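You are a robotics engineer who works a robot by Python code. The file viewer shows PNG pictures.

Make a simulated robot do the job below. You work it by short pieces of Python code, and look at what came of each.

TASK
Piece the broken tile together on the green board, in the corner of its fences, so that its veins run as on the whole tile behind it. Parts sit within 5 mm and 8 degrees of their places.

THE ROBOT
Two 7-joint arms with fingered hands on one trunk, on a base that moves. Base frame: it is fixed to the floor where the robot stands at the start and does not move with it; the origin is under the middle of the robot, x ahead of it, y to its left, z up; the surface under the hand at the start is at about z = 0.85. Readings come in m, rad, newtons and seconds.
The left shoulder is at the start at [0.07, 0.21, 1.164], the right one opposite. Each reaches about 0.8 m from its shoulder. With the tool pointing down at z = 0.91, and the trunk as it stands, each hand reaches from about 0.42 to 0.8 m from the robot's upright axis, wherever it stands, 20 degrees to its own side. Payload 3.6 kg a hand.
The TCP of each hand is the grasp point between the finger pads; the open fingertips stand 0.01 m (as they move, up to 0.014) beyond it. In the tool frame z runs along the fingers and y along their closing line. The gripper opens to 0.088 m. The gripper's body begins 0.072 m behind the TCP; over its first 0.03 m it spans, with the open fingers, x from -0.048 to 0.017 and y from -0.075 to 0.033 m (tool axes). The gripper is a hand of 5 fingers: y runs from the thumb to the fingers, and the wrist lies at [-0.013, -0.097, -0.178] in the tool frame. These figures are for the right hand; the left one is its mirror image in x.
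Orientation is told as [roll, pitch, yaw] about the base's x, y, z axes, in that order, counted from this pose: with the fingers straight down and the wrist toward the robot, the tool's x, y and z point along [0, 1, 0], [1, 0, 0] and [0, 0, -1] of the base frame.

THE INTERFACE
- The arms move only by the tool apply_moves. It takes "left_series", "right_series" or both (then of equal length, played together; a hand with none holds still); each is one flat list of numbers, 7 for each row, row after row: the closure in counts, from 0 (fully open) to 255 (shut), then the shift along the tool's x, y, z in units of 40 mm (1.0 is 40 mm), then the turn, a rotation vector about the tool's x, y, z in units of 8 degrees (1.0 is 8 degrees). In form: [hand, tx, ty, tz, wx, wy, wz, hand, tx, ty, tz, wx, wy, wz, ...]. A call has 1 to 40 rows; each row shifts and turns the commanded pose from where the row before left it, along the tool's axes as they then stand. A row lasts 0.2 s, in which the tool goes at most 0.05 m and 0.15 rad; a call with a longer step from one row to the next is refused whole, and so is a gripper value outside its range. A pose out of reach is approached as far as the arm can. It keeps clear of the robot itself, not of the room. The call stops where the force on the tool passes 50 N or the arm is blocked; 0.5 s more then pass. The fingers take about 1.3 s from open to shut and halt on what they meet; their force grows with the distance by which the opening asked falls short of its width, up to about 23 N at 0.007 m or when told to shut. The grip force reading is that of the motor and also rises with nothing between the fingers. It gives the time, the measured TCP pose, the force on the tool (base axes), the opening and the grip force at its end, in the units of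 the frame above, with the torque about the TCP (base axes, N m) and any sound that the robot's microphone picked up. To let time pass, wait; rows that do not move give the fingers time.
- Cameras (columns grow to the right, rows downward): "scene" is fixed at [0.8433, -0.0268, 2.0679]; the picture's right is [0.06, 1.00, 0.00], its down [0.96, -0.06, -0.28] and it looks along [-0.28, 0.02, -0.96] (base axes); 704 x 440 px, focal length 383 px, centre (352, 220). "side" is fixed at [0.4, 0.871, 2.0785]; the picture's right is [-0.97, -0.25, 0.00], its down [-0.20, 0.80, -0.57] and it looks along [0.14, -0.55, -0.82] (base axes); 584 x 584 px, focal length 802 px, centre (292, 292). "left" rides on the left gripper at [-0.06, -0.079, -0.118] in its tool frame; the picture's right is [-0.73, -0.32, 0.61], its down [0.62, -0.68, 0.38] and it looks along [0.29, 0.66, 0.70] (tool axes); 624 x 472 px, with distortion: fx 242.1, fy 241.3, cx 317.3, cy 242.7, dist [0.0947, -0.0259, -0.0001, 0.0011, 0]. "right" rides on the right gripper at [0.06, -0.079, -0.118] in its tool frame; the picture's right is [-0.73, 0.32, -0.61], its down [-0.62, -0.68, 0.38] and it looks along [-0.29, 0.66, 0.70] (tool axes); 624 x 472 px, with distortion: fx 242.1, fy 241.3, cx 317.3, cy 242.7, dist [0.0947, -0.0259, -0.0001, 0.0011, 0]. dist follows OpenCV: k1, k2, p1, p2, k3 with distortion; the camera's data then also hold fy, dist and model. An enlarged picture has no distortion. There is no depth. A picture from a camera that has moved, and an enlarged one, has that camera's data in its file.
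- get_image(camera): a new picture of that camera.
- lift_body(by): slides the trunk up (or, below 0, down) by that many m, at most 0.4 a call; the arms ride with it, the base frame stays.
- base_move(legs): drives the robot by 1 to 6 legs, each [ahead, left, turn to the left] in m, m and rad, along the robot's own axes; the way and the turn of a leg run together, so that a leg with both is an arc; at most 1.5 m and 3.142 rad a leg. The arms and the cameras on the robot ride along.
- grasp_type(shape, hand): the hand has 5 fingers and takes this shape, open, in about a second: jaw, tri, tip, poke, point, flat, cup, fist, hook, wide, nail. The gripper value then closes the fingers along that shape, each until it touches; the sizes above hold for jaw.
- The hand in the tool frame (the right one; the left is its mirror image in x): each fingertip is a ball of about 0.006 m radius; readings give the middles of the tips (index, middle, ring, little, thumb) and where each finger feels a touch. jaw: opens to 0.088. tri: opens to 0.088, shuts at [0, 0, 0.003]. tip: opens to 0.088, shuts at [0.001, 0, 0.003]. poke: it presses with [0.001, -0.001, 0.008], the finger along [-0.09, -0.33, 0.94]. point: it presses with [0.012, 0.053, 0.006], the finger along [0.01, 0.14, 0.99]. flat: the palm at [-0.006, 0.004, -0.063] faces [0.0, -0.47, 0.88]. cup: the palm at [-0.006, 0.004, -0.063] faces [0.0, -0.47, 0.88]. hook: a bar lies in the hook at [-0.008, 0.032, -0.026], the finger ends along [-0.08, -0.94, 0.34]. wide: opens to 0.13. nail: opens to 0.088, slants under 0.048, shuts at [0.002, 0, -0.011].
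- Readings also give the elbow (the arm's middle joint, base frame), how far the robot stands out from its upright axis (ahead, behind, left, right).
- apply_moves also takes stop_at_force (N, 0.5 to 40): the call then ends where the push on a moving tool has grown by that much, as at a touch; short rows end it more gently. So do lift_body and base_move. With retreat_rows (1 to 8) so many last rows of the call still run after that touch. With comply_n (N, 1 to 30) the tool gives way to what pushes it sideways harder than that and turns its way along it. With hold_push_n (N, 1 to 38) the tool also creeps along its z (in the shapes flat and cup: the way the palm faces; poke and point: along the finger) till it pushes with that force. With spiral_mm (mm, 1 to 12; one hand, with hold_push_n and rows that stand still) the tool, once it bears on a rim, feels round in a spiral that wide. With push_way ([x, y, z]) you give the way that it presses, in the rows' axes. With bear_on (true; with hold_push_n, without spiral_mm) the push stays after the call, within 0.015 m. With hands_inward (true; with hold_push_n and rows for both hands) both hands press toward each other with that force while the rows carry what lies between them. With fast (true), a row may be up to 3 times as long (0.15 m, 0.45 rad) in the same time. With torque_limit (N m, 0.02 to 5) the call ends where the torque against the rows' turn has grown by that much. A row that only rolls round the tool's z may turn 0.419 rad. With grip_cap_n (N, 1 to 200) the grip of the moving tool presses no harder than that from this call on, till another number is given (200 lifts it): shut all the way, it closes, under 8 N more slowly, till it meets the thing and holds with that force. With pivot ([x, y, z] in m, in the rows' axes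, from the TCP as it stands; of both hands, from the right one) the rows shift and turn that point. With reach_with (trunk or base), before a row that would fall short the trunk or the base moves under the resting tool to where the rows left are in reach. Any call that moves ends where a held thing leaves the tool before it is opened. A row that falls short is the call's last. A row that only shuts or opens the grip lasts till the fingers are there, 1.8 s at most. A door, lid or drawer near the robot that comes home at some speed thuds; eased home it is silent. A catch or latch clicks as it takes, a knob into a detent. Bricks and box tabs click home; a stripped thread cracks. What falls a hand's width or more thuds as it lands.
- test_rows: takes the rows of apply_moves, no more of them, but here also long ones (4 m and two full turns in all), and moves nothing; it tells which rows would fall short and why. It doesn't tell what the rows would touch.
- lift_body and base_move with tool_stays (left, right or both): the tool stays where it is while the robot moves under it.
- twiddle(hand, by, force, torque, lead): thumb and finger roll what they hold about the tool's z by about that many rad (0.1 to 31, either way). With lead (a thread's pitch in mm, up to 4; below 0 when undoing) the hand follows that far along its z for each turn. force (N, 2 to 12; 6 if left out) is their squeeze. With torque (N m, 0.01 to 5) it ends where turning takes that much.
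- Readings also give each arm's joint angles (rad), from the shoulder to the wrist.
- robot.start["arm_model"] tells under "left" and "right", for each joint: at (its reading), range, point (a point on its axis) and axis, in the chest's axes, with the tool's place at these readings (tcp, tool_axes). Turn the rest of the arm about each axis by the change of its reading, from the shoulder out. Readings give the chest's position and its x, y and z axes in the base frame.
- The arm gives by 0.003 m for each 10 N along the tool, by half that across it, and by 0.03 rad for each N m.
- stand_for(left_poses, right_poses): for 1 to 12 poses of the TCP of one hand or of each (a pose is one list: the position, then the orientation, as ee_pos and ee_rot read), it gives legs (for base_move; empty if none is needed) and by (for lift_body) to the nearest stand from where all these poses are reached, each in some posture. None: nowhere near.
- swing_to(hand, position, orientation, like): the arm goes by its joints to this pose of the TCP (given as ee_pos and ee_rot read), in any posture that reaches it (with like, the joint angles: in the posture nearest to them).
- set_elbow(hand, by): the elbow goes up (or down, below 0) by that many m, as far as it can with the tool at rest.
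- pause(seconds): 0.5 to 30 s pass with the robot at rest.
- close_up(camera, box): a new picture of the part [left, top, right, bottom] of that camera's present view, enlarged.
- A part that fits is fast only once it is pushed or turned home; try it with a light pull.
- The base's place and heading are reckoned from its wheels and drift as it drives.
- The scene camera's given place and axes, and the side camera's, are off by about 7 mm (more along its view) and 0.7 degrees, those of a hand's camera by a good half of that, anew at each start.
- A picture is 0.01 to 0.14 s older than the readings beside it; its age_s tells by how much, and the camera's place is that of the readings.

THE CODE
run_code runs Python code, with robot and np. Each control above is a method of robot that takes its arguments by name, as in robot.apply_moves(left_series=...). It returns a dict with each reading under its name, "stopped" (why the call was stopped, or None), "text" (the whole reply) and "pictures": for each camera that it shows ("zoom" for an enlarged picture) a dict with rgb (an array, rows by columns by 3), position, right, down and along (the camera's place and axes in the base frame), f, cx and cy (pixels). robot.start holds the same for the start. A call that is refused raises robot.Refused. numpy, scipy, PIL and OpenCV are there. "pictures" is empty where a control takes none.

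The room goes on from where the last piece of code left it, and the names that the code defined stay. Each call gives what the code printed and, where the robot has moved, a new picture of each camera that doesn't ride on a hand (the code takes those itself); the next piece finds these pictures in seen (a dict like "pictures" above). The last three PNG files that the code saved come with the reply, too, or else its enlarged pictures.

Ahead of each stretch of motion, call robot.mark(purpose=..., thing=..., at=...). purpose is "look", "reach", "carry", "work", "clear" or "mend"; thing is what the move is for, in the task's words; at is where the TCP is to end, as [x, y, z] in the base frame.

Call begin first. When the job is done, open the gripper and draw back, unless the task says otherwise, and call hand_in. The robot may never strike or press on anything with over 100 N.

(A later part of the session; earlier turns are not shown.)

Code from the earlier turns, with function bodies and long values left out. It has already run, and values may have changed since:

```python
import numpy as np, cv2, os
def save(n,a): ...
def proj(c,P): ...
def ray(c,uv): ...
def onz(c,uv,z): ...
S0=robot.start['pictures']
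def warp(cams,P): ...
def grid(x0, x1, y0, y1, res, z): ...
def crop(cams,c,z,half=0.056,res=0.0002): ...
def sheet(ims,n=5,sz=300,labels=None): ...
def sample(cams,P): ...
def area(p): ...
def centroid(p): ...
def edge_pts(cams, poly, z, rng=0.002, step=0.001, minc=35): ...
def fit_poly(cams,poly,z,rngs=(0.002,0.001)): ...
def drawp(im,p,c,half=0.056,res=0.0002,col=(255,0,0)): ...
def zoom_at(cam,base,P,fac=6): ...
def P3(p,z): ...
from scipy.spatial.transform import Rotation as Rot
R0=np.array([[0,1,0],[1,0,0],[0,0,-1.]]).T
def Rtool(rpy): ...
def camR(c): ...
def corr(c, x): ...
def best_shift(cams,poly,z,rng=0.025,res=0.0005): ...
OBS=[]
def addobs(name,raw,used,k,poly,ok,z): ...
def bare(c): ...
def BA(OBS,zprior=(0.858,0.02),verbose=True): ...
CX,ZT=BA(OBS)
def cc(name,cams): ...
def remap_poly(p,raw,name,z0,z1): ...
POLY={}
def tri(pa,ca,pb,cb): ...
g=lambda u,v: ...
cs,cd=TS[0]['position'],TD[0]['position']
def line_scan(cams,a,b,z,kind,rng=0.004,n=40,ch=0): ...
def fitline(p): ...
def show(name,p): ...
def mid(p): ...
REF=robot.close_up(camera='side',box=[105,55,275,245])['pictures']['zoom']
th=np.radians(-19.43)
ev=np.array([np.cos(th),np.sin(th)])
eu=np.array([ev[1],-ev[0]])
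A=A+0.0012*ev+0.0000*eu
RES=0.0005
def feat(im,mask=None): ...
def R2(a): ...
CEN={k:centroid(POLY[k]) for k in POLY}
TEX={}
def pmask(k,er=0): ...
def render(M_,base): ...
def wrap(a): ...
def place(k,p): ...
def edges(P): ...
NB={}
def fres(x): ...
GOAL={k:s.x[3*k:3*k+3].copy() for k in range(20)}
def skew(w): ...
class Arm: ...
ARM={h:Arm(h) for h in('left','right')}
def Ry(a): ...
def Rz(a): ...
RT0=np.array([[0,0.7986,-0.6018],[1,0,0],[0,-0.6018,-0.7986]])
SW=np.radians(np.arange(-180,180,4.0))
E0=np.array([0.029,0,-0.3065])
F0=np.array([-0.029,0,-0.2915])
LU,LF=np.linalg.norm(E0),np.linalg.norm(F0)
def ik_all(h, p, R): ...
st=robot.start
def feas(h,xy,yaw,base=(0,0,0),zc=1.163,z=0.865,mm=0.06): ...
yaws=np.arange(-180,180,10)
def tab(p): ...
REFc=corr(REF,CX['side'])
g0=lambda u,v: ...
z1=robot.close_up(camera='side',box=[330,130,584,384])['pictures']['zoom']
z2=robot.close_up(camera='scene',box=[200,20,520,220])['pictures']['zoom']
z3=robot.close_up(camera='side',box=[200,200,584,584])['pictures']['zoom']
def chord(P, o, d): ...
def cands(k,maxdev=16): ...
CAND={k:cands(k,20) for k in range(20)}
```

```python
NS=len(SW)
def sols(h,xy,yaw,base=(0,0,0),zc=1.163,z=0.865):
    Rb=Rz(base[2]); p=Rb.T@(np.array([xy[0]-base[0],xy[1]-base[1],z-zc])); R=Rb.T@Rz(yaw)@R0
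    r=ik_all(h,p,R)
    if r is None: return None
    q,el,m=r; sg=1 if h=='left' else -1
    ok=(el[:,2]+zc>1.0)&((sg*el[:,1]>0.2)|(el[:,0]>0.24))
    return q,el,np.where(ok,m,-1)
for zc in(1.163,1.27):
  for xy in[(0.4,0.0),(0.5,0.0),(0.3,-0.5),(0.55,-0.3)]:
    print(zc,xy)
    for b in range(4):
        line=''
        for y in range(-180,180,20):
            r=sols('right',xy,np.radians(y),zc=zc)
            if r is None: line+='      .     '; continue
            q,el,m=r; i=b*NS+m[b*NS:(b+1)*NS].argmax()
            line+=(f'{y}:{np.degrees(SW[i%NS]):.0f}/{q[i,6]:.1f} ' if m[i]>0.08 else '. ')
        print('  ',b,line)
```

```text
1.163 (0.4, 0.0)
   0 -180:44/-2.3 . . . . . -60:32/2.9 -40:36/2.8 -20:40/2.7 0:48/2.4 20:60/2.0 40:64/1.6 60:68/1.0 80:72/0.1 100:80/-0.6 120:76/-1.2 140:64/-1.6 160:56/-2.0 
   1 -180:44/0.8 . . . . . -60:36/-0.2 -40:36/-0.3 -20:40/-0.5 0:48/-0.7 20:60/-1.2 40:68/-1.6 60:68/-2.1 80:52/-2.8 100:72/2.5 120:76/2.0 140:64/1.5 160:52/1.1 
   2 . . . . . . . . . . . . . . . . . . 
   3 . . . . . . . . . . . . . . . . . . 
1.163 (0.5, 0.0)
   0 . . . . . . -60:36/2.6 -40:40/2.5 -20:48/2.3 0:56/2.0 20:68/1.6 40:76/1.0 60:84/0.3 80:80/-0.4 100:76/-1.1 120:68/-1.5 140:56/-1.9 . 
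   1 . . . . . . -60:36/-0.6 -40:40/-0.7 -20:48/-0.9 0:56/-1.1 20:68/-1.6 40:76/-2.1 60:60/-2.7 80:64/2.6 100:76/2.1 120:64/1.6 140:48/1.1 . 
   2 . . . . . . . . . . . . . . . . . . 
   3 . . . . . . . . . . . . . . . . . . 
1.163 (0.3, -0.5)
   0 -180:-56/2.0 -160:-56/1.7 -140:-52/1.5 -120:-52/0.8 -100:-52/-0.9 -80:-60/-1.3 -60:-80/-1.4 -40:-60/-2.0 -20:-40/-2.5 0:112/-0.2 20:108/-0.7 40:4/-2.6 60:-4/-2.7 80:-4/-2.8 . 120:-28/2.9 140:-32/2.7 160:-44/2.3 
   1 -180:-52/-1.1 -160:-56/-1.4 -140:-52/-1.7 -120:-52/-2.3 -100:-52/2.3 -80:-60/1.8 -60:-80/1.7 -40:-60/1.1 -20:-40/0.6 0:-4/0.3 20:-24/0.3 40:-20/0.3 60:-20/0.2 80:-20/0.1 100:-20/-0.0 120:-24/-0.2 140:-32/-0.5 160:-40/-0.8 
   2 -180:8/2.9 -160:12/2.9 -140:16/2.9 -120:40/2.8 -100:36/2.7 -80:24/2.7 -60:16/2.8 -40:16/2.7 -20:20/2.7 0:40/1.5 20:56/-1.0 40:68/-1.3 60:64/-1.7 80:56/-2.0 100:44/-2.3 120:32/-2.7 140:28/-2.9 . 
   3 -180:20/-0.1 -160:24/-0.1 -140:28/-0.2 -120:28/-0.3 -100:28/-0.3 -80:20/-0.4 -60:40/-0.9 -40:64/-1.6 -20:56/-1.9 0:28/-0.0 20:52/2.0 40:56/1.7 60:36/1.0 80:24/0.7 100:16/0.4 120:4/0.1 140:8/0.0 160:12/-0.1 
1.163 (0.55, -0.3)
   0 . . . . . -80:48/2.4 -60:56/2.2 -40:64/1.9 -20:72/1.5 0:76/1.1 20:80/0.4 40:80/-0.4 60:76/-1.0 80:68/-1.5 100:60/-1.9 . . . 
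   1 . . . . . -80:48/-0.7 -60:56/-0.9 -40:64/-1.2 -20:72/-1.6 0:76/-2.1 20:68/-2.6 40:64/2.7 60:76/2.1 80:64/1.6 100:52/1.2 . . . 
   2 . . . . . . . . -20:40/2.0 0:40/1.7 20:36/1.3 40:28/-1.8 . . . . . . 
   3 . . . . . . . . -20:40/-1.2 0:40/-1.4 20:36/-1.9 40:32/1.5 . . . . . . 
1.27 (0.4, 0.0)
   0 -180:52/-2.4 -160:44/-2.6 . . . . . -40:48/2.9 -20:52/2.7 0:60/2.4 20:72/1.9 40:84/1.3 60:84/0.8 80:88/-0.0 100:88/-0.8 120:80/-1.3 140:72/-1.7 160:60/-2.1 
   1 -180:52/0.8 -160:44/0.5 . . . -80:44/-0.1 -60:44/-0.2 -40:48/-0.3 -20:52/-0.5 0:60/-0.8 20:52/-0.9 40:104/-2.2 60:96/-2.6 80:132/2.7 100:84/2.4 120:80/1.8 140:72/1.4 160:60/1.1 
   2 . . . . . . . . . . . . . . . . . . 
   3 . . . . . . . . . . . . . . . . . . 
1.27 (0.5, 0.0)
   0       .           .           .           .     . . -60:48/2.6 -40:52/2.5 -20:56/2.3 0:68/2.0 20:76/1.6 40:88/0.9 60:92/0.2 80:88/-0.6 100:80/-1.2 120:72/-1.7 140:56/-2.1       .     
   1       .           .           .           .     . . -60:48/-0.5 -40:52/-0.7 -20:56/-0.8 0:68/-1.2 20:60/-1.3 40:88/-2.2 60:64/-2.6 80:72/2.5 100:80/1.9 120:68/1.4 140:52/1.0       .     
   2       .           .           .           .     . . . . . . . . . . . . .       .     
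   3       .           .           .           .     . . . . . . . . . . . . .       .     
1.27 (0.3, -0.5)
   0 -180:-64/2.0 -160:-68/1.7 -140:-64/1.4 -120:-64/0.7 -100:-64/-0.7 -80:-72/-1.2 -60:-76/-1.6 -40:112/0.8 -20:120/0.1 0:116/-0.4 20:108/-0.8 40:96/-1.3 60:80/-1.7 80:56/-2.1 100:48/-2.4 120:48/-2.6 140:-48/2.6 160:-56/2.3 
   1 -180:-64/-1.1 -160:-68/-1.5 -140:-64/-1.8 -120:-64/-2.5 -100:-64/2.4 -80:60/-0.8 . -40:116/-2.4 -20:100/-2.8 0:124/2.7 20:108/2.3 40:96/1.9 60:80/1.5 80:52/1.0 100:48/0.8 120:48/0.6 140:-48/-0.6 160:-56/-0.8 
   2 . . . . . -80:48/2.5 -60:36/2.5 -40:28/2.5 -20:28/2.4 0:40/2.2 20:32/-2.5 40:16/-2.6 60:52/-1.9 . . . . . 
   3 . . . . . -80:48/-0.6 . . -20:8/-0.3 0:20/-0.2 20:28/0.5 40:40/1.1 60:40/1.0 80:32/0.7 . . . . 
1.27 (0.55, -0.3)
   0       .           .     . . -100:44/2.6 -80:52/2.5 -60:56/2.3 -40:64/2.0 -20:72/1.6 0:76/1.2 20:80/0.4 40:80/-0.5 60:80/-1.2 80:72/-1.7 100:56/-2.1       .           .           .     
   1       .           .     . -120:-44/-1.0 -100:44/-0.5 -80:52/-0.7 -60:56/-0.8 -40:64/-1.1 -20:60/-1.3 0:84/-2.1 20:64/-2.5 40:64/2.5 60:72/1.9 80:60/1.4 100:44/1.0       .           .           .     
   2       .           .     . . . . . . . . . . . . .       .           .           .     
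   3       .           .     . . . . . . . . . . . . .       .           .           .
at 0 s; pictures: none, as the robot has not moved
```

```python
import time
t0=time.time()
SWOK=(np.degrees(SW)>=24)&(np.degrees(SW)<=124)
def marg(xy,yaw,zc,z=0.865):
    p=np.array([xy[0],xy[1],z-zc]); R=Rz(yaw)@R0
    L=np.linalg.norm(p+R@np.array([-0.013,-0.097,-0.178])-[0.0705,-0.2103,0])
    if L>0.583 or L<0.22: return -1,0
    q,el,m=ik_all('right',p,R); q,el,m=q[:NS],el[:NS],m[:NS]
    ok=SWOK&((-el[:,1]>0.2)|(el[:,0]>0.26)); m=np.where(ok,m,-1); i=m.argmax()
    return m[i],q[i,6]
GX=np.arange(0.1,0.86,0.03); GY=np.arange(-0.81,0.37,0.03); YW=np.arange(-150,231,10)
LUT={}
for zc in(1.163,1.25):
    tb=np.full((len(GX),len(GY),2),np.nan)
    for i,x in enumerate(GX):
        for j,y in enumerate(GY):
            if np.hypot(x-0.07,y+0.21)>0.68: continue
            az=np.degrees(np.arctan2(y+0.21,x-0.07)); c=int(np.clip(np.round((az+20+150)/10),0,len(YW)-1))
            best=None
            for c_ in(c,c-2,c+3,c-4):
                if 0<=c_<len(YW) and marg((x,y),np.radians(YW[c_]),zc)[0]>0.12: best=c_;break
            if best is None: continue
            lim=[]
            for sgn in(-1,1):
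                c_=best; q7=marg((x,y),np.radians(YW[c_]),zc)[1]
                while 0<=c_+sgn<len(YW):
                    m,q=marg((x,y),np.radians(YW[c_+sgn]),zc)
                    if m<0.12 or abs(q-q7)>2: break
                    c_+=sgn; q7=q
                lim.append(YW[c_])
            tb[i,j]=lim
    LUT[zc]=tb; print(zc,time.time()-t0)
    for i in range(len(GX)-1,-1,-2): print('%.2f'%GX[i],' '.join('    .    ' if np.isnan(tb[i,j,0]) else '%4d:%-4d'%tuple(tb[i,j]) for j in range(len(GY)-1,-1,-3)))
    print('    ',' '.join('%9.2f'%GY[j] for j in range(len(GY)-1,-1,-3)))
```

```text
1.163 3.029230833053589
0.85     .         .         .         .         .         .         .         .         .         .         .         .         .         .    
0.79     .         .         .         .         .         .         .         .         .         .         .         .         .         .    
0.73     .         .         .         .         .         .      -20:10    -30:0        .         .         .         .         .         .    
0.67     .         .         .         .      -30:50    -50:60    -70:60    -70:50    -70:30    -60:0        .         .         .         .    
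0.61     .         .       30:40    -20:70    -50:90    -60:100   -70:90    -70:80    -80:60    -90:40    -80:0        .         .         .    
0.55     .         .        0:80    -30:110   -60:120   -60:120   -60:120   -60:100   -70:90    -90:70   -100:30    -90:-10      .         .    
0.49     .         .        0:110   -30:140   -60:140   -60:140   -40:140   -50:120   -60:100   -70:80    -90:60   -110:10    -80:-40      .    
0.43     .       50:90     10:140   -20:160   -60:170   -60:170   -20:160   -20:140   -40:110   -50:90    -70:70   -100:30   -110:-10      .    
0.37     .       50:110    20:150   -10:180   -30:200    50:200    50:180    30:150   -10:110   -40:90    -60:70    -80:50   -120:0        .    
0.31     .       60:120    30:170    10:200    70:230      .         .         .       20:100   -30:70    -50:50    -80:40    -90:10   -110:-40 
0.25     .       70:120    50:170    40:200      .         .         .         .         .      -10:40    -50:30    -70:30    -90:20   -130:-30 
0.19     .       90:110    60:170   100:210      .         .         .         .         .         .      -60:10    -70:10    -90:10   -120:-30 
0.13     .         .       80:170   120:200      .         .         .         .         .         .      -60:-10   -70:0     -90:0    -110:-30 
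          0.36      0.27      0.18      0.09      0.00     -0.09     -0.18     -0.27     -0.36     -0.45     -0.54     -0.63     -0.72     -0.81
1.25 6.491114854812622
0.85     .         .         .         .         .         .         .         .         .         .         .         .         .         .    
0.79     .         .         .         .         .         .         .         .         .         .         .         .         .         .    
0.73     .         .         .         .         .         .         .         .         .         .         .         .         .         .    
0.67     .         .         .         .        0:30    -40:40    -50:40    -60:30    -60:10       .         .         .         .         .    
0.61     .         .         .      -10:60    -50:70    -70:80    -80:80    -90:70    -90:50    -80:20    -60:-20      .         .         .    
0.55     .         .       10:60    -30:90    -60:110   -60:120   -70:120   -80:110   -90:80   -110:50   -100:20    -60:-40      .         .    
0.49     .         .        0:100   -20:130   -60:140   -50:150   -50:150   -50:130   -80:110  -100:80   -120:40   -100:0        .         .    
0.43     .         .       10:130   -20:160   -50:170   -20:180   -20:180   -30:160   -50:130   -80:100  -110:70   -130:20    -90:-30      .    
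0.37     .       50:100    20:150     0:180     0:210    10:220     0:200   -20:180   -40:150   -60:120   -90:80   -140:40   -120:-10      .    
0.31     .       50:110    30:160    20:190    30:230    40:230    40:220    20:200   -40:160   -60:120   -80:90   -120:50   -140:0        .    
0.25     .       60:120    50:170    40:200    50:230      .         .         .       10:160   -60:110   -90:70   -100:60   -150:0    -110:-50 
0.19     .       70:120    60:170    60:200   100:230      .         .         .         .      -50:60    -70:50    -90:40   -130:10   -130:-50 
0.13     .         .       70:170    70:200   120:230      .         .         .         .      -40:30    -80:30    -90:20   -110:10   -140:-50 
          0.36      0.27      0.18      0.09      0.00     -0.09     -0.18     -0.27     -0.36     -0.45     -0.54     -0.63     -0.72     -0.81
at 0 s; pictures: none, as the robot has not moved
```

```python
from scipy.interpolate import RegularGridInterpolator as RGI
IN={zc:RGI((GX,GY),LUT[zc],bounds_error=False) for zc in LUT}
TP={k:tab(CEN[k]) for k in range(20)}; At=tab(A)
DEL={k:np.degrees(wrap(GOAL[k][2]+th)) for k in range(20)}
def interval(h,P,st_,zc):
    # P (n,2) table frame; st_=(X,Y,heading deg) -> yaw interval in table frame
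    r=(P-np.array(st_[:2]))@R2(np.radians(st_[2]))
    if h=='left':
        v=IN[zc](r*[1,-1]); v=-v[:,::-1]
    else: v=IN[zc](r)
    return v+st_[2]
PT=np.array([TP[k] for k in range(20)]); GT=np.array([At+GOAL[k][:2]+[-0.01,-0.005] for k in range(20)])
GOOD={}
for k in range(20):
    md=min(c[2] for c in CAND[k]); GOOD[k]=[c for c in CAND[k] if c[2]<=max(14,md+1) and c[3]>=0.008]
YAWS={k:np.array([c[0]+o for c in GOOD[k] for o in(-360,-180,0,180)]) for k in range(20)}
def score(st_,zc,detail=False):
    out=np.full(20,-99.); det={}
    for h in('left','right'):
        a=interval(h,PT,st_,zc); b=interval(h,GT,st_,zc)
        for k in range(20):
            if np.isnan(a[k,0]) or np.isnan(b[k,0]): continue
            for dd in(DEL[k],DEL[k]-360*np.sign(DEL[k])):
                y=YAWS[k]; yp=y-dd
                m=np.minimum(np.minimum(y-b[k,0],b[k,1]-y),np.minimum(yp-a[k,0],a[k,1]-yp)); i=m.argmax()
                if m[i]>out[k]: out[k]=m[i]; det[k]=(h,int(yp[i]),int(y[i]),int(m[i]))
    return (out,det) if detail else out
ST=[];SC=[]
for zc in LUT:
    for X in np.arange(0,0.31,0.03):
        for Y in np.arange(-0.25,0.5,0.04):
            for hd in range(-40,50,10):
                ST.append((round(X,3),round(Y,3),hd,zc)); SC.append(score((X,Y,hd),zc))
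SC=np.array(SC); OKM=SC>=0
print('start',score((0,0,19.4),1.163,True)[1])
n=OKM.sum(1)
for i in np.argsort(-n-np.clip(SC,0,20).mean(1)/25)[:12]: print(ST[i],n[i],[k for k in range(20) if not OKM[i,k]])
for k in range(20): print(k,OKM[:,k].sum(),SC[:,k].max().round(0),ST[SC[:,k].argmax()])
```

```text
start {5: ('left', 85, 87, -7), 6: ('left', -9, -183, -59), 7: ('left', 11, -9, 76), 8: ('left', -58, 9, -15), 9: ('left', 31, -15, 51), 10: ('left', 28, 0, 46), 16: ('right', 162, -6, 3), 11: ('right', -8, 96, 33), 12: ('right', 35, -84, -68), 13: ('right', -18, 177, -21), 14: ('right', 4, 168, 24), 15: ('right', 85, -12, 21), 17: ('right', 123, -3, 6), 18: ('right', -19, 168, -3), 19: ('right', 74, -87, -78)}
(np.float64(0.12), np.float64(0.11), 10, 1.25) 16 [0, 1, 12, 19]
(np.float64(0.12), np.float64(0.15), 10, 1.25) 16 [0, 1, 12, 19]
(np.float64(0.12), np.float64(0.03), 10, 1.25) 16 [0, 1, 12, 19]
(np.float64(0.09), np.float64(0.11), 10, 1.25) 16 [0, 1, 12, 19]
(np.float64(0.12), np.float64(0.19), 0, 1.25) 16 [0, 1, 12, 19]
(np.float64(0.09), np.float64(0.15), 0, 1.25) 16 [0, 1, 12, 19]
(np.float64(0.09), np.float64(0.15), 10, 1.25) 16 [0, 1, 12, 19]
(np.float64(0.15), np.float64(0.27), 10, 1.25) 16 [0, 1, 8, 14]
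(np.float64(0.12), np.float64(0.19), 10, 1.25) 16 [0, 1, 14, 19]
(np.float64(0.12), np.float64(0.11), 0, 1.25) 15 [0, 1, 10, 12, 19]
(np.float64(0.12), np.float64(0.07), 0, 1.25) 15 [0, 1, 10, 12, 19]
(np.float64(0.15), np.float64(0.11), 0, 1.25) 15 [0, 1, 10, 12, 19]
0 368 76.0 (np.float64(0.21), np.float64(0.43), -40, 1.25)
1 531 80.0 (np.float64(0.24), np.float64(0.07), -20, 1.25)
2 713 59.0 (np.float64(0.15), np.float64(-0.01), -20, 1.25)
3 935 84.0 (np.float64(0.09), np.float64(0.39), -40, 1.25)
4 1190 90.0 (np.float64(0.06), np.float64(0.19), -10, 1.25)
5 1315 97.0 (np.float64(0.12), np.float64(0.35), -10, 1.25)
6 819 57.0 (np.float64(0.12), np.float64(0.11), -10, 1.25)
7 1726 97.0 (np.float64(0.06), np.float64(0.23), -10, 1.25)
8 593 45.0 (np.float64(0.03), np.float64(0.23), -20, 1.25)
9 1789 97.0 (np.float64(0.18), np.float64(0.03), 30, 1.25)
10 1618 95.0 (np.float64(0.27), np.float64(-0.21), 40, 1.25)
11 1795 91.0 (np.float64(0.21), np.float64(0.11), 30, 1.25)
12 558 63.0 (np.float64(0.18), np.float64(0.27), 20, 1.25)
13 549 73.0 (np.float64(0.15), np.float64(0.11), 20, 1.25)
14 1436 62.0 (np.float64(0.09), np.float64(0.15), 0, 1.25)
15 1491 91.0 (np.float64(0.21), np.float64(0.11), -40, 1.25)
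16 1146 49.0 (np.float64(0.09), np.float64(-0.01), 20, 1.25)
17 609 49.0 (np.float64(0.3), np.float64(0.35), 0, 1.25)
18 902 65.0 (np.float64(0.12), np.float64(0.11), 20, 1.25)
19 743 71.0 (np.float64(0.09), np.float64(-0.25), -30, 1.25)
at 0 s; pictures: none, as the robot has not moved
```

```python
PRE={19:[],17:[19],12:[19],10:[17],11:[12,17],16:[11,17,10],1:[10,16],8:[1],2:[16,1],15:[2,8],5:[12],9:[11,5],0:[9,11,16],13:[0,2,16],18:[13,15],3:[5],6:[3,5,9],7:[6,0],4:[7,13],14:[4,18]}
def closure(done,ok):
    done=set(done); ch=True
    while ch:
        ch=False
        for k in range(20):
            if k not in done and ok[k] and all(p in done for p in PRE[k]): done.add(k); ch=True
    return frozenset(done)
STa=np.array(ST,float)
def dist(a,b): return np.hypot(a[0]-b[0],a[1]-b[1])+abs(a[2]-b[2])*0.005+(0.1 if a[3]!=b[3] else 0)
for mg in(0,8,15):
    ok=SC>=mg; states={frozenset():[(0,[(0,0,19.4,1.163)])]}
    for depth in range(1,5):
        new={}
        for dn,lst in states.items():
            cache={}
            for i in range(len(ST)):
                key=ok[i].tobytes()
                if key not in cache: cache[key]=closure(dn,ok[i])
                c=cache[key]
                if len(c)<=len(dn): continue
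                cost,path=min(((l[0]+dist(l[1][-1],STa[i]),l[1]) for l in lst),key=lambda t:t[0])
                new.setdefault(c,[]).append((cost,path+[tuple(STa[i].tolist())]))
        big=sorted(new,key=lambda s:-len(s))[:25]
        states={s:sorted(new[s])[:8] for s in big}
        if len(big[0])==20:
            print(mg,depth)
            for cost,path in states[big[0]][:4]:
                dn=frozenset(); txt=[]
                for p in path[1:]:
                    i=np.argmin(np.abs(STa-p).sum(1)); c=closure(dn,ok[i]); txt.append((p,sorted(c-dn))); dn=c
                print('  ',round(cost,2),txt)
            break
```

```text
0 2
   0.96 [((0.24, 0.39, -10.0, 1.25), [0, 3, 5, 9, 10, 11, 12, 16, 17, 19]), ((0.15, 0.15, -10.0, 1.25), [1, 2, 4, 6, 7, 8, 13, 14, 15, 18])]
8 3
   0.61 [((0.18, 0.23, 10.0, 1.25), [3, 5, 6, 9, 10, 11, 12, 17, 19]), ((0.18, 0.19, -10.0, 1.25), [0, 1, 7, 16]), ((0.15, 0.19, -10.0, 1.25), [2, 4, 8, 13, 14, 15, 18])]
   0.63 [((0.18, 0.23, 10.0, 1.25), [3, 5, 6, 9, 10, 11, 12, 17, 19]), ((0.18, 0.19, -10.0, 1.25), [0, 1, 7, 16]), ((0.15, 0.15, -10.0, 1.25), [2, 4, 8, 13, 14, 15, 18])]
   0.65 [((0.18, 0.23, 10.0, 1.25), [3, 5, 6, 9, 10, 11, 12, 17, 19]), ((0.18, 0.19, -10.0, 1.25), [0, 1, 7, 16]), ((0.12, 0.15, -10.0, 1.25), [2, 4, 8, 13, 14, 15, 18])]
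   0.68 [((0.18, 0.23, 10.0, 1.25), [3, 5, 6, 9, 10, 11, 12, 17, 19]), ((0.18, 0.19, -10.0, 1.25), [0, 1, 7, 16]), ((0.15, 0.15, 0.0, 1.25), [2, 4, 8, 13, 14, 15, 18])]
15 3
   0.78 [((0.18, 0.27, 10.0, 1.25), [3, 5, 9, 10, 11, 12, 16, 17, 19]), ((0.24, 0.15, 0.0, 1.25), [0, 1]), ((0.12, 0.15, 0.0, 1.25), [2, 4, 6, 7, 8, 13, 14, 15, 18])]
   0.78 [((0.18, 0.27, 10.0, 1.25), [3, 5, 9, 10, 11, 12, 16, 17, 19]), ((0.24, 0.15, 0.0, 1.25), [0, 1]), ((0.15, 0.07, 0.0, 1.25), [2, 4, 6, 7, 8, 13, 14, 15, 18])]
   0.78 [((0.18, 0.27, 10.0, 1.25), [3, 5, 9, 10, 11, 12, 16, 17, 19]), ((0.24, 0.15, 0.0, 1.25), [0, 1]), ((0.12, 0.11, 0.0, 1.25), [2, 4, 6, 7, 8, 13, 14, 15, 18])]
   0.8 [((0.18, 0.27, 10.0, 1.25), [3, 5, 9, 10, 11, 12, 16, 17, 19]), ((0.24, 0.15, 0.0, 1.25), [0, 1]), ((0.12, 0.07, 0.0, 1.25), [2, 4, 6, 7, 8, 13, 14, 15, 18])]
at 0 s; pictures: none, as the robot has not moved
```

```python
def options(k,st_,zc,hands=('left','right')):
    res=[]
    for h in hands:
        a=interval(h,PT[k:k+1],st_,zc)[0]; b=interval(h,GT[k:k+1],st_,zc)[0]
        if np.isnan(a[0]) or np.isnan(b[0]): continue
        for c in CAND[k]:
            for o in(-360,-180,0,180):
                for dd in(DEL[k],DEL[k]-360*np.sign(DEL[k])):
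                    y=c[0]+o; yp=y-dd; m=min(y-b[0],b[1]-y,yp-a[0],a[1]-yp)
                    if m>-5: res.append((min(m,25)-1.5*c[2]-abs(c[1])*1500-abs(dd)*0.05+min(c[3],0.015)*1000,h,round(yp),y,round(m),tuple(float(v) if isinstance(v,np.floating) else v for v in c)))
    res.sort(key=lambda r:-r[0]); return res
for st_ in[(0.18,0.27,10),(0.19,0.26,8),(0.2,0.28,10)]:
    print(st_)
    for k in[19,17,12,11,10,16,5,9,3,6]:
        o=options(k,st_,1.25); print('  ',k,o[0][1:] if o else None)
```

```text
(0.18, 0.27, 10)
   19 ('right', -15, 183, 15, (3, 0, 3.8, 0.0202, 0.0528, 'far', 12))
   17 ('right', -51, 183, 27, (3, 0, 2.9, 0.0126, 0.0632, 'far', 11))
   12 ('right', -49, 192, 41, (12, 0, 5.1, 0.02, 0.0585, 19, 5))
   11 ('right', 73, 177, 17, (177, 0, 4.9, 0.0165, 0.047, 9, 17))
   10 ('right', 208, 180, 15, (0, 0, 0.4, 0.0125, 0.0439, 'far', 16))
   16 ('right', -8, 183, 21, (3, 0, 2.6, 0.0142, 0.0571, 10, 0))
   5 ('left', -85, -84, 73, (96, 0, 6.0, 0.0169, 0.0605, 'left', 9))
   9 ('right', 142, 96, 30, (96, 0, 4.0, 0.0157, 0.0453, 5, 0))
   3 ('left', -40, -186, 12, (174, 0, 8.9, 0.0154, 0.0484, 'near', 5))
   6 ('left', -12, -186, -5, (174, 0, 10.6, 0.0123, 0.0584, 'near', 9))
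(0.19, 0.26, 8)
   19 ('right', -15, 183, 13, (3, 0, 3.8, 0.0202, 0.0528, 'far', 12))
   17 ('right', -48, 186, 22, (6, 0, 5.9, 0.0144, 0.0634, 'far', 11))
   12 ('right', -49, 192, 41, (12, 0, 5.1, 0.02, 0.0585, 19, 5))
   11 ('right', 73, 177, 22, (177, 0, 4.9, 0.0165, 0.047, 9, 17))
   10 ('right', 208, 180, 4, (0, 0, 0.4, 0.0125, 0.0439, 'far', 16))
   16 ('right', -8, 183, 8, (3, 0, 2.6, 0.0142, 0.0571, 10, 0))
   5 ('left', -85, -84, 69, (96, 0, 6.0, 0.0169, 0.0605, 'left', 9))
   9 ('right', 142, 96, 31, (96, 0, 4.0, 0.0157, 0.0453, 5, 0))
   3 ('left', -40, -186, 26, (174, 0, 8.9, 0.0154, 0.0484, 'near', 5))
   6 ('left', -12, -186, 4, (174, 0, 10.6, 0.0123, 0.0584, 'near', 9))
(0.2, 0.28, 10)
   19 ('right', -15, 183, 30, (3, 0, 3.8, 0.0202, 0.0528, 'far', 12))
   17 ('right', -48, 186, 24, (6, 0, 5.9, 0.0144, 0.0634, 'far', 11))
   12 ('right', -49, 192, 48, (12, 0, 5.1, 0.02, 0.0585, 19, 5))
   11 ('right', 73, 177, 22, (177, 0, 4.9, 0.0165, 0.047, 9, 17))
   10 ('right', 208, 180, 17, (0, 0, 0.4, 0.0125, 0.0439, 'far', 16))
   16 ('right', -8, 183, 14, (3, 0, 2.6, 0.0142, 0.0571, 10, 0))
   5 ('left', -85, -84, 65, (96, 0, 6.0, 0.0169, 0.0605, 'left', 9))
   9 None
   3 ('left', -40, -186, 10, (174, 0, 8.9, 0.0154, 0.0484, 'near', 5))
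   6 ('left', -9, -183, -4, (177, 0, 13.6, 0.0132, 0.0585, 'near', 9))
at 0 s; pictures: none, as the robot has not moved
```

```python
STA=(0.19,0.27,10)
def best_q(h,p,R):
    q,el,m=ik_all(h,p,R); q,el,m=q[:NS],el[:NS],m[:NS]; sg=1 if h=='left' else -1
    m=np.where(SWOK&((sg*el[:,1]>0.2)|(el[:,0]>0.26)),m,-1); i=m.argmax(); return q[i],el[i],m[i],np.degrees(SW[i])
r19=(TP[19]-np.array(STA[:2]))@R2(np.radians(STA[2])); print(r19)
for z in(1.08,1.0,0.93,0.865):
    print(z,*[np.round(v,2) for v in best_q('right',np.array([*r19,z-1.25]),Rz(np.radians(-25))@R0)])
rg=(GT[19]-np.array(STA[:2]))@R2(np.radians(STA[2])); print(rg)
for z in(0.95,0.9,0.87):
    print(z,*[np.round(v,2) for v in best_q('right',np.array([*rg,z-1.25]),Rz(np.radians(173))@R0)])
for s_ in np.linspace(0,1,11):
    xy=r19+(rg-r19)*s_; print(s_.round(1),xy.round(2),*[np.round(v,2) for v in best_q('right',np.array([*xy,0.92-1.25]),Rz(np.radians(-25+198*s_))@R0)])
qa=np.array(robot.start['right_joint angles']); qb=best_q('right',np.array([*r19,1.05-1.25]),Rz(np.radians(-25))@R0)[0]
for s_ in np.linspace(0,1,9):
    p,R,P,W=ARM['right'].fk(qa+(qb-qa)*s_); print((p+[0,0,1.25]).round(2),R[:,2].round(2),(P[5]+[0,0,1.25]).round(2),(P[3]+[0,0,1.25]).round(2))
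```

```text
[ 0.11407758 -0.67540646]
1.08 [-1.11  0.66  1.66  1.7   1.49 -1.39 -0.41] [-0.13 -0.42 -0.1 ] 0.03 120.0
1.0 [-0.98  0.58  1.47  1.67  1.4  -1.27 -0.5 ] [-0.13 -0.4  -0.14] 0.14 120.0
0.93 [-0.88  0.53  1.33  1.59  1.34 -1.16 -0.61] [-0.12 -0.39 -0.17] 0.25 120.0
0.865 [-0.79  0.5   1.21  1.46  1.31 -1.05 -0.73] [-0.1  -0.38 -0.19] 0.36 120.0
[ 0.40789758 -0.09349445]
0.95 [ 1.84  0.28 -2.38  1.55  2.55 -1.23 -2.31] [ 0.37 -0.28  0.06] 0.18 48.0
0.9 [ 1.68  0.28 -2.34  1.47  2.44 -1.21 -2.3 ] [ 0.37 -0.27  0.01] 0.2 52.0
0.87 [ 1.61  0.26 -2.35  1.4   2.42 -1.19 -2.32] [ 0.37 -0.27 -0.01] 0.22 52.0
0.0 [ 0.11 -0.68] [-0.86  0.52  1.31  1.57  1.33 -1.15 -0.63] [-0.12 -0.39 -0.17] 0.27 120.0
0.1 [ 0.14 -0.62] [-0.91  0.51  1.24  1.7   1.48 -1.21 -0.84] [-0.12 -0.38 -0.16] 0.2 116.0
0.2 [ 0.17 -0.56] [-1.    0.56  1.14  1.81  1.63 -1.21 -1.02] [-0.13 -0.39 -0.14] 0.15 108.0
0.3 [ 0.2 -0.5] [-1.03  0.64  1.03  1.92  1.69 -1.25 -1.17] [-0.12 -0.41 -0.13] 0.12 104.0
0.4 [ 0.23 -0.44] [-1.03  0.78  0.9   2.    1.74 -1.27 -1.28] [-0.09 -0.44 -0.12] 0.12 100.0
0.5 [ 0.26 -0.38] [-0.97  0.99  0.72  2.06  1.77 -1.26 -1.36] [-0.04 -0.48 -0.1 ] 0.15 96.0
0.6 [ 0.29 -0.33] [-0.82  1.35  0.4   2.08  1.89 -1.12 -1.46] [ 0.05 -0.51 -0.06] 0.29 84.0
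0.7 [ 0.32 -0.27] [ 1.58  1.35 -2.1   2.03  2.06 -1.01 -1.62] [ 0.16 -0.5  -0.01] 0.4 72.0
0.8 [ 0.35 -0.21] [ 1.65  1.01 -2.18  1.92  2.16 -1.05 -1.77] [ 0.26 -0.46 -0.  ] 0.36 68.0
0.9 [ 0.38 -0.15] [ 1.71  0.64 -2.27  1.74  2.32 -1.11 -2.01] [ 0.33 -0.38  0.02] 0.29 60.0
1.0 [ 0.41 -0.09] [ 1.73  0.29 -2.33  1.51  2.46 -1.23 -2.28] [ 0.37 -0.28  0.03] 0.18 52.0
[ 0.56 -0.15  1.14] [ 0. -0. -1.] [ 0.46 -0.17  1.32] [ 0.3  -0.41  1.27]
[ 0.52 -0.03  1.17] [-0.28  0.74 -0.61] [ 0.47 -0.19  1.3 ] [ 0.3 -0.4  1.2]
[ 0.52 -0.04  1.28] [-0.23  0.93  0.28] [ 0.48 -0.24  1.26] [ 0.28 -0.4   1.13]
[ 0.58 -0.19  1.33] [0.19 0.41 0.89] [ 0.47 -0.32  1.21] [ 0.23 -0.41  1.08]
[ 0.6  -0.42  1.26] [ 0.55 -0.38  0.74] [ 0.43 -0.41  1.16] [ 0.16 -0.41  1.04]
[ 0.52 -0.6   1.12] [ 0.5  -0.86  0.08] [ 0.35 -0.5   1.11] [ 0.08 -0.41  1.02]
[ 0.37 -0.7   1.  ] [ 0.22 -0.8  -0.57] [ 0.24 -0.57  1.1 ] [ 0.   -0.42  1.03]
[ 0.22 -0.71  0.98] [ 0.02 -0.41 -0.91] [ 0.12 -0.63  1.13] [-0.08 -0.42  1.07]
[ 0.11 -0.68  1.05] [ 0.  0. -1.] [ 0.02 -0.65  1.23] [-0.13 -0.41  1.14]
at 0 s; pictures: none, as the robot has not moved
```

```python
yaw19=np.radians(183-360*0)+th-np.radians(DEL[19]+360); print(np.degrees(yaw19),CEN[19])
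for z in(1.03,0.98,0.93,0.865):
    q,el,m=ik_all('right',np.array([*CEN[19],z-1.25]),Rz(yaw19)@R0)
    print(z)
    for i in range(NS):
        if m[i]>0.0 and i%2==0 and SW[i]>0: print('   ',np.degrees(SW[i]).round(),q[i].round(2),el[i].round(2),m[i].round(2))
def rows_from(p,R,targets):
    out=[]
    for (pt,Rt,c) in targets:
        t=R.T@(pt-p)/0.04; w=Rot.from_matrix(R.T@Rt).as_rotvec()/np.radians(8)
        out+=[float(c),*t.tolist(),*w.tolist()]; p,R=pt,Rt
    return out
p=np.array(st['right_ee_pos']); R=Rtool(st['right_ee_rot'])
r=robot.test_rows(right_series=rows_from(p,R,[(np.array([*CEN[19],0.9]),Rz(yaw19)@R0,0)])); print(r)
r=robot.test_rows(right_series=rows_from(p,R,[(np.array([0.45,-0.1,0.95]),Rz(1.2)@R0,0),(np.array([0.42,-0.1,0.9]),Rz(2.6)@R0,0)])); print(r)
```

```text
-34.55305508376378 [ 0.27087178 -0.49355143]
1.03
    108.0 [-1.08  0.77  1.19  2.41  0.92 -1.31  0.68] [-0.1  -0.44 -0.11] 0.08
    116.0 [-0.92  0.72  1.14  2.41  0.89 -1.41  0.6 ] [-0.09 -0.43 -0.14] 0.0
0.98
    12.0 [ 2.96  0.78  2.1   2.37 -0.33 -0.56  2.83] [ 0.12 -0.44  0.19] 0.0
    108.0 [-1.01  0.7   1.    2.37  0.76 -1.21  0.66] [-0.11 -0.43 -0.13] 0.14
    116.0 [-0.88  0.63  0.97  2.37  0.75 -1.3   0.56] [-0.1  -0.41 -0.16] 0.11
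    124.0 [-0.75  0.56  0.96  2.37  0.72 -1.39  0.46] [-0.09 -0.39 -0.19] 0.02
0.93
    4.0 [ 2.66  0.88  2.24  2.29 -0.42 -0.72  2.97] [ 0.17 -0.46  0.15] 0.03
    12.0 [ 2.83  0.95  2.17  2.29 -0.33 -0.67  2.78] [ 0.14 -0.47  0.15] 0.14
    100.0 [-1.08  0.74  0.84  2.29  0.63 -1.03  0.76] [-0.11 -0.43 -0.12] 0.07
    108.0 [-0.96  0.65  0.83  2.29  0.63 -1.11  0.64] [-0.11 -0.41 -0.15] 0.19
    116.0 [-0.85  0.57  0.83  2.29  0.63 -1.18  0.52] [-0.1  -0.39 -0.18] 0.22
    124.0 [-0.74  0.48  0.84  2.29  0.61 -1.26  0.41] [-0.09 -0.37 -0.21] 0.15
    132.0 [-0.64  0.4   0.86  2.29  0.59 -1.33  0.3 ] [-0.08 -0.35 -0.23] 0.08
    140.0 [-0.54  0.32  0.88  2.29  0.56 -1.4   0.19] [-0.06 -0.33 -0.25] 0.01
0.865
    4.0 [ 2.38  1.05  2.46  2.15 -0.4  -0.81  2.92] [ 0.18 -0.49  0.08] 0.08
    12.0 [ 2.55  1.14  2.38  2.15 -0.34 -0.76  2.76] [ 0.15 -0.5   0.08] 0.19
    20.0 [ 2.79  1.22  2.23  2.15 -0.27 -0.72  2.58] [ 0.12 -0.51  0.07] 0.18
    92.0 [-1.07  0.8   0.62  2.15  0.44 -0.85  0.91] [-0.1  -0.44 -0.12] 0.08
    100.0 [-0.97  0.7   0.62  2.15  0.47 -0.91  0.76] [-0.1  -0.42 -0.15] 0.18
    108.0 [-0.88  0.6   0.64  2.15  0.49 -0.96  0.62] [-0.1  -0.4  -0.17] 0.27
    116.0 [-0.8   0.5   0.67  2.15  0.5  -1.02  0.49] [-0.1  -0.37 -0.2 ] 0.35
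    124.0 [-0.71  0.41  0.7   2.15  0.5  -1.08  0.36] [-0.09 -0.35 -0.22] 0.33
    132.0 [-0.63  0.32  0.74  2.15  0.49 -1.14  0.24] [-0.08 -0.33 -0.24] 0.27
    140.0 [-0.54  0.23  0.79  2.15  0.48 -1.2   0.12] [-0.06 -0.3  -0.26] 0.21
    148.0 [-0.45  0.15  0.84  2.15  0.46 -1.26  0.  ] [-0.04 -0.28 -0.28] 0.15
    156.0 [-0.36  0.07  0.9   2.15  0.43 -1.31 -0.12] [-0.02 -0.26 -0.29] 0.1
    164.0 [-0.26  0.    0.97  2.15  0.39 -1.36 -0.23] [ 0.01 -0.24 -0.3 ] 0.05
    172.0 [-0.16 -0.06  1.04  2.15  0.35 -1.41 -0.35] [ 0.04 -0.22 -0.31] 0.01
{'stopped': None, 'text': 'every row is in reach\nright fingertips at the last pose, as now bent (base frame): [[0.312, -0.518, 0.9], [0.305, -0.53, 0.899], [0.297, -0.542, 0.902], [0.288, -0.551, 0.918], [0.228, -0.466, 0.901]]', 'every row is in reach': '', 'right fingertips at the last pose, as now bent (base frame)': [[0.312, -0.518, 0.9], [0.305, -0.53, 0.899], [0.297, -0.542, 0.902], [0.288, -0.551, 0.918], [0.228, -0.466, 0.901]], 'pictures': {}}
{'stopped': None, 'text': 'right hand would fall short: row 1, 2 (row 1: joint 7 at its end (1 is at the shoulder); short by 0.025 m and 0.192 rad; another posture of the arm reaches the last pose; with reach_with the robot looks for a place from which the rows are in reach)\nright fingertips at the last pose, as now bent (base frame): [[0.374, -0.08, 0.899], [0.38, -0.067, 0.898], [0.387, -0.055, 0.901], [0.396, -0.045, 0.917], [0.461, -0.127, 0.901]]', 'right hand would fall short': 'row 1, 2 (row 1: joint 7 at its end (1 is at the shoulder); short by 0.025 m and 0.192 rad; another posture of the arm reaches the last pose; with reach_with the robot looks for a place from which the rows are in reach)', 'right fingertips at the last pose, as now bent (base frame)': [[0.374, -0.08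, 0.899], [0.38, -0.067, 0.898], [0.387, -0.055, 0.901], [0.396, -0.045, 0.917], [0.461, -0.127, 0.901]], 'pictures': {}}
at 0 s; pictures: scene, side
```

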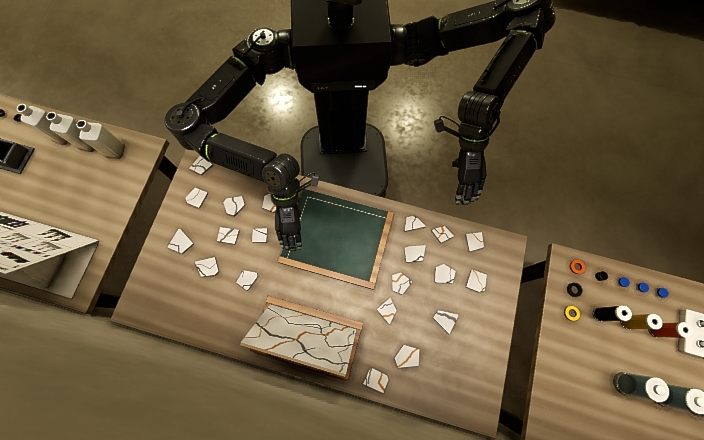

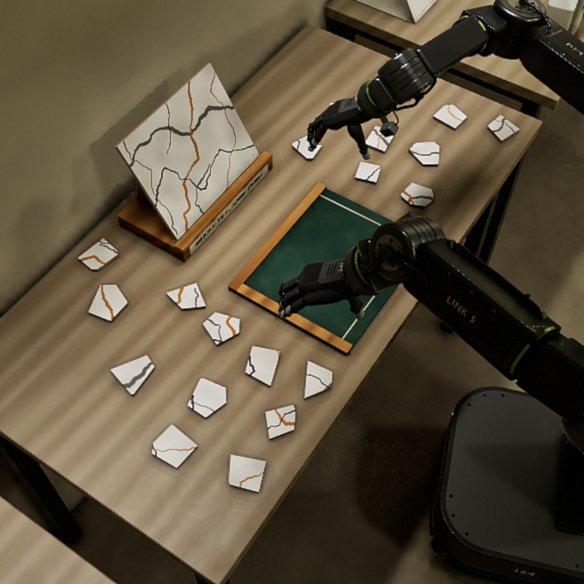

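```python
q,el,m=ik_all('right',np.array([*CEN[19],0.99-1.25]),Rz(yaw19)@R0); i=np.argmin(np.abs(np.degrees(SW)-108)); qb=q[i]; print(qb.round(2))
for s_ in np.linspace(0,1,9):
    p,R,P,W=ARM['right'].fk(qa+(qb-qa)*s_); print((p+[0,0,1.25]).round(2),(p+R@[0.06,-0.079,-0.118]+[0,0,1.25]).round(2),(P[5]+[0,0,1.25]).round(2),(P[3]+[0,0,1.25]).round(2))
robot.mark(purpose='reach',thing='corner shard of the broken tile',at=[float(CEN[19][0]),float(CEN[19][1]),0.86])
r=robot.lift_body(by=0.087); print(r['stopped'],r['chest position'])
r=robot.grasp_type(shape='tri',hand='right'); print(r['right_fingertips'])
try:
    r=robot.swing_to(hand='right',position=[float(CEN[19][0]),float(CEN[19][1]),0.99],orientation=[0,0,float(yaw19)],like=qb.tolist()); print(r['text'])
except robot.Refused as e: print('refused',e)
LAST=r
```

```text
[-1.02  0.72  1.03  2.38  0.79 -1.23  0.66]
[ 0.56 -0.15  1.14] [ 0.48 -0.09  1.26] [ 0.46 -0.17  1.32] [ 0.3  -0.41  1.27]
[ 0.5  -0.03  1.14] [ 0.47 -0.08  1.29] [ 0.45 -0.17  1.28] [ 0.3  -0.41  1.2 ]
[0.47 0.   1.23] [ 0.49 -0.13  1.3 ] [ 0.44 -0.2   1.25] [ 0.27 -0.41  1.13]
[ 0.5  -0.07  1.29] [ 0.51 -0.22  1.25] [ 0.42 -0.24  1.21] [ 0.23 -0.41  1.08]
[ 0.54 -0.2   1.28] [ 0.49 -0.29  1.17] [ 0.39 -0.29  1.17] [ 0.16 -0.41  1.04]
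[ 0.54 -0.34  1.2 ] [ 0.43 -0.34  1.09] [ 0.35 -0.34  1.14] [ 0.09 -0.42  1.03]
[ 0.48 -0.44  1.09] [ 0.35 -0.36  1.06] [ 0.29 -0.39  1.13] [ 0.01 -0.42  1.03]
[ 0.38 -0.49  1.02] [ 0.29 -0.38  1.07] [ 0.23 -0.43  1.14] [-0.05 -0.43  1.07]
[ 0.27 -0.49  0.99] [ 0.24 -0.4   1.11] [ 0.18 -0.45  1.17] [-0.11 -0.43  1.13]
None [0.004, -0.0001, 1.2508]
[[0.0076, 0.0489, 0.0018], [-0.0072, 0.0495, 0.0023], [-0.0211, -0.0059, -0.0443], [-0.0304, -0.0079, -0.047], [0.0, -0.0502, 0.0008]]
time_s: 7.5
left_ee_pos: [0.5036, 0.2641, 1.2615]
left_ee_rot: [0.0, 0.001, 0.002]
left_ft_force: [0.8, -0.8, 0.2]
left_ft_torque: [0.0, -0.01, 0.01]
left_finger_gap: 0.088
left_gripper_force: 0.0
left_shape: jaw
left_fingertips: [[-0.0044, 0.0493, 0.0018], [0.009, 0.0496, 0.0028], [0.0233, 0.0503, -0.0001], [0.0353, 0.0479, -0.0162], [0.0003, -0.05, 0.0004]]
left_joint angles: [-0.323, 2.265, 0.6, 1.92, 1.801, -1.011, 0.792]
left_elbow: [0.1579, 0.4322, 1.4419]
right_ee_pos: [0.2708, -0.494, 0.9904]
right_ee_rot: [0.0, 0.004, -0.603]
right_ft_force: [0.8, 0.5, 0.8]
right_ft_torque: [-0.02, -0.02, 0.02]
right_finger_gap: 0.0863
right_gripper_force: 0.0
right_shape: tri
right_fingertips: [[0.0076, 0.0489, 0.0018], [-0.0072, 0.0495, 0.0023], [-0.0205, -0.0057, -0.0482], [-0.03, -0.0071, -0.0511], [0.0, -0.0502, 0.0008]]
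right_joint angles: [-1.016, 0.712, 1.031, 2.381, 0.796, -1.241, 0.654]
right_elbow: [-0.1054, -0.4297, 1.1239]
trunk travel left (down, up): [-0.787, 0.153]
robot x, y, heading: [-0.0037, -0.0003, 0.001]
stands out: [0.567, 0.267, 0.514, 0.548]
chest position: [0.0019, -0.0017, 1.25]
chest axes: [[1.0, 0.0, -0.001], [0.0, 1.0, 0.0004], [0.001, -0.0004, 1.0]]
at 8 s; pictures: scene, side
```

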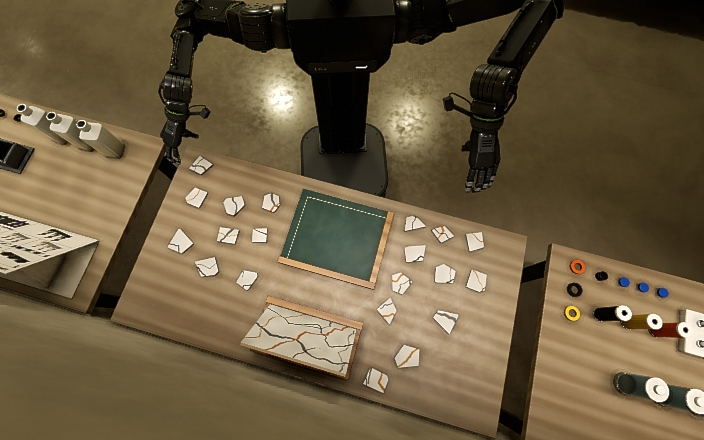

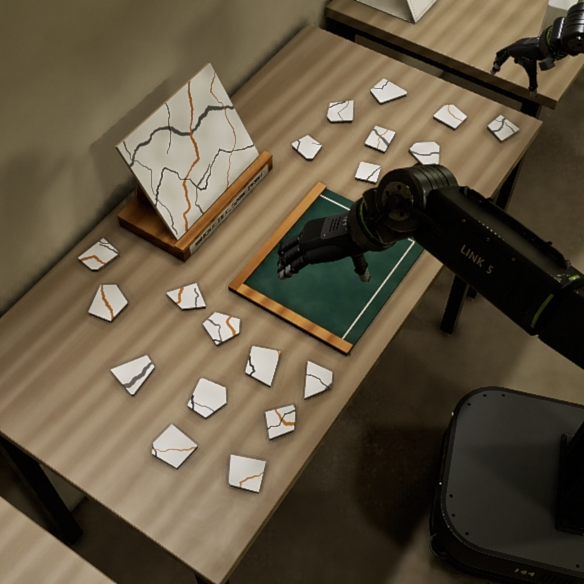

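```python
SCN=corr(S0['scene'],CX['scene']); SID=corr(S0['side'],CX['side'])
def fixed_zoom(name,P,fac=6):
    z=zoom_at(name,S0[name],P,fac); return corr(z,CX[name])
ims=[]
for k in(16,19,11,12,13,15,17):
    res=[]
    for nm in('scene','side'):
        if k==16 and nm=='side': continue
        z=fixed_zoom(nm,P3(CEN[k],ZT)); p,ok=fit_poly([z],POLY[k],ZT,(0.0015,0.001)); res.append(p)
        OBS=[o for o in OBS if not(o[0]==nm and o[2]==k)]
        addobs(nm,bare(S0[nm]),z,k,p,ok,ZT)
        if k in(16,17): ims.append(drawp(crop([z],CEN[k],ZT,0.04,0.0001),p,CEN[k],0.04,0.0001))
        if k in(16,19) and nm=='scene': TEX[k]=crop([z],CEN[k],ZT,half=0.05,res=RES)
    print(k,[np.abs(p-POLY[k]).max().round(4) for p in res])
    POLY[k]=np.mean(res,0)
save('s1.png',sheet(ims,3,600))
gi=robot.get_image(camera='right'); GR=gi['pictures']['right']; save('s2.png',GR['rgb']); print({a:b for a,b in gi.items() if a!='pictures'}); print(bare(GR))
```

```text
16 [np.float64(0.0007)]
19 [np.float64(0.0003), np.float64(0.0001)]
11 [np.float64(0.0001), np.float64(0.0004)]
12 [np.float64(0.0001), np.float64(0.0002)]
13 [np.float64(0.0001), np.float64(0.0004)]
15 [np.float64(0.0001), np.float64(0.0002)]
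17 [np.float64(0.0001), np.float64(0.0022)]
{'stopped': None, 'text': 'taken', 'taken': ''}
{'position': array([ 0.2401, -0.4002,  1.1078]), 'right': array([-0.1435, -0.7825,  0.6059]), 'down': array([-0.9153, -0.1278, -0.3819]), 'along': array([ 0.3763, -0.6093, -0.6979]), 'f': 242.1, 'cx': 317.3, 'cy': 242.7, 'fy': 241.3, 'dist': array([ 0.0947, -0.0259, -0.0001,  0.0011,  0.    ]), 'model': 'radial', 'age_s': 0.046}
at 8 s; pictures: s1.png, s2.png
```

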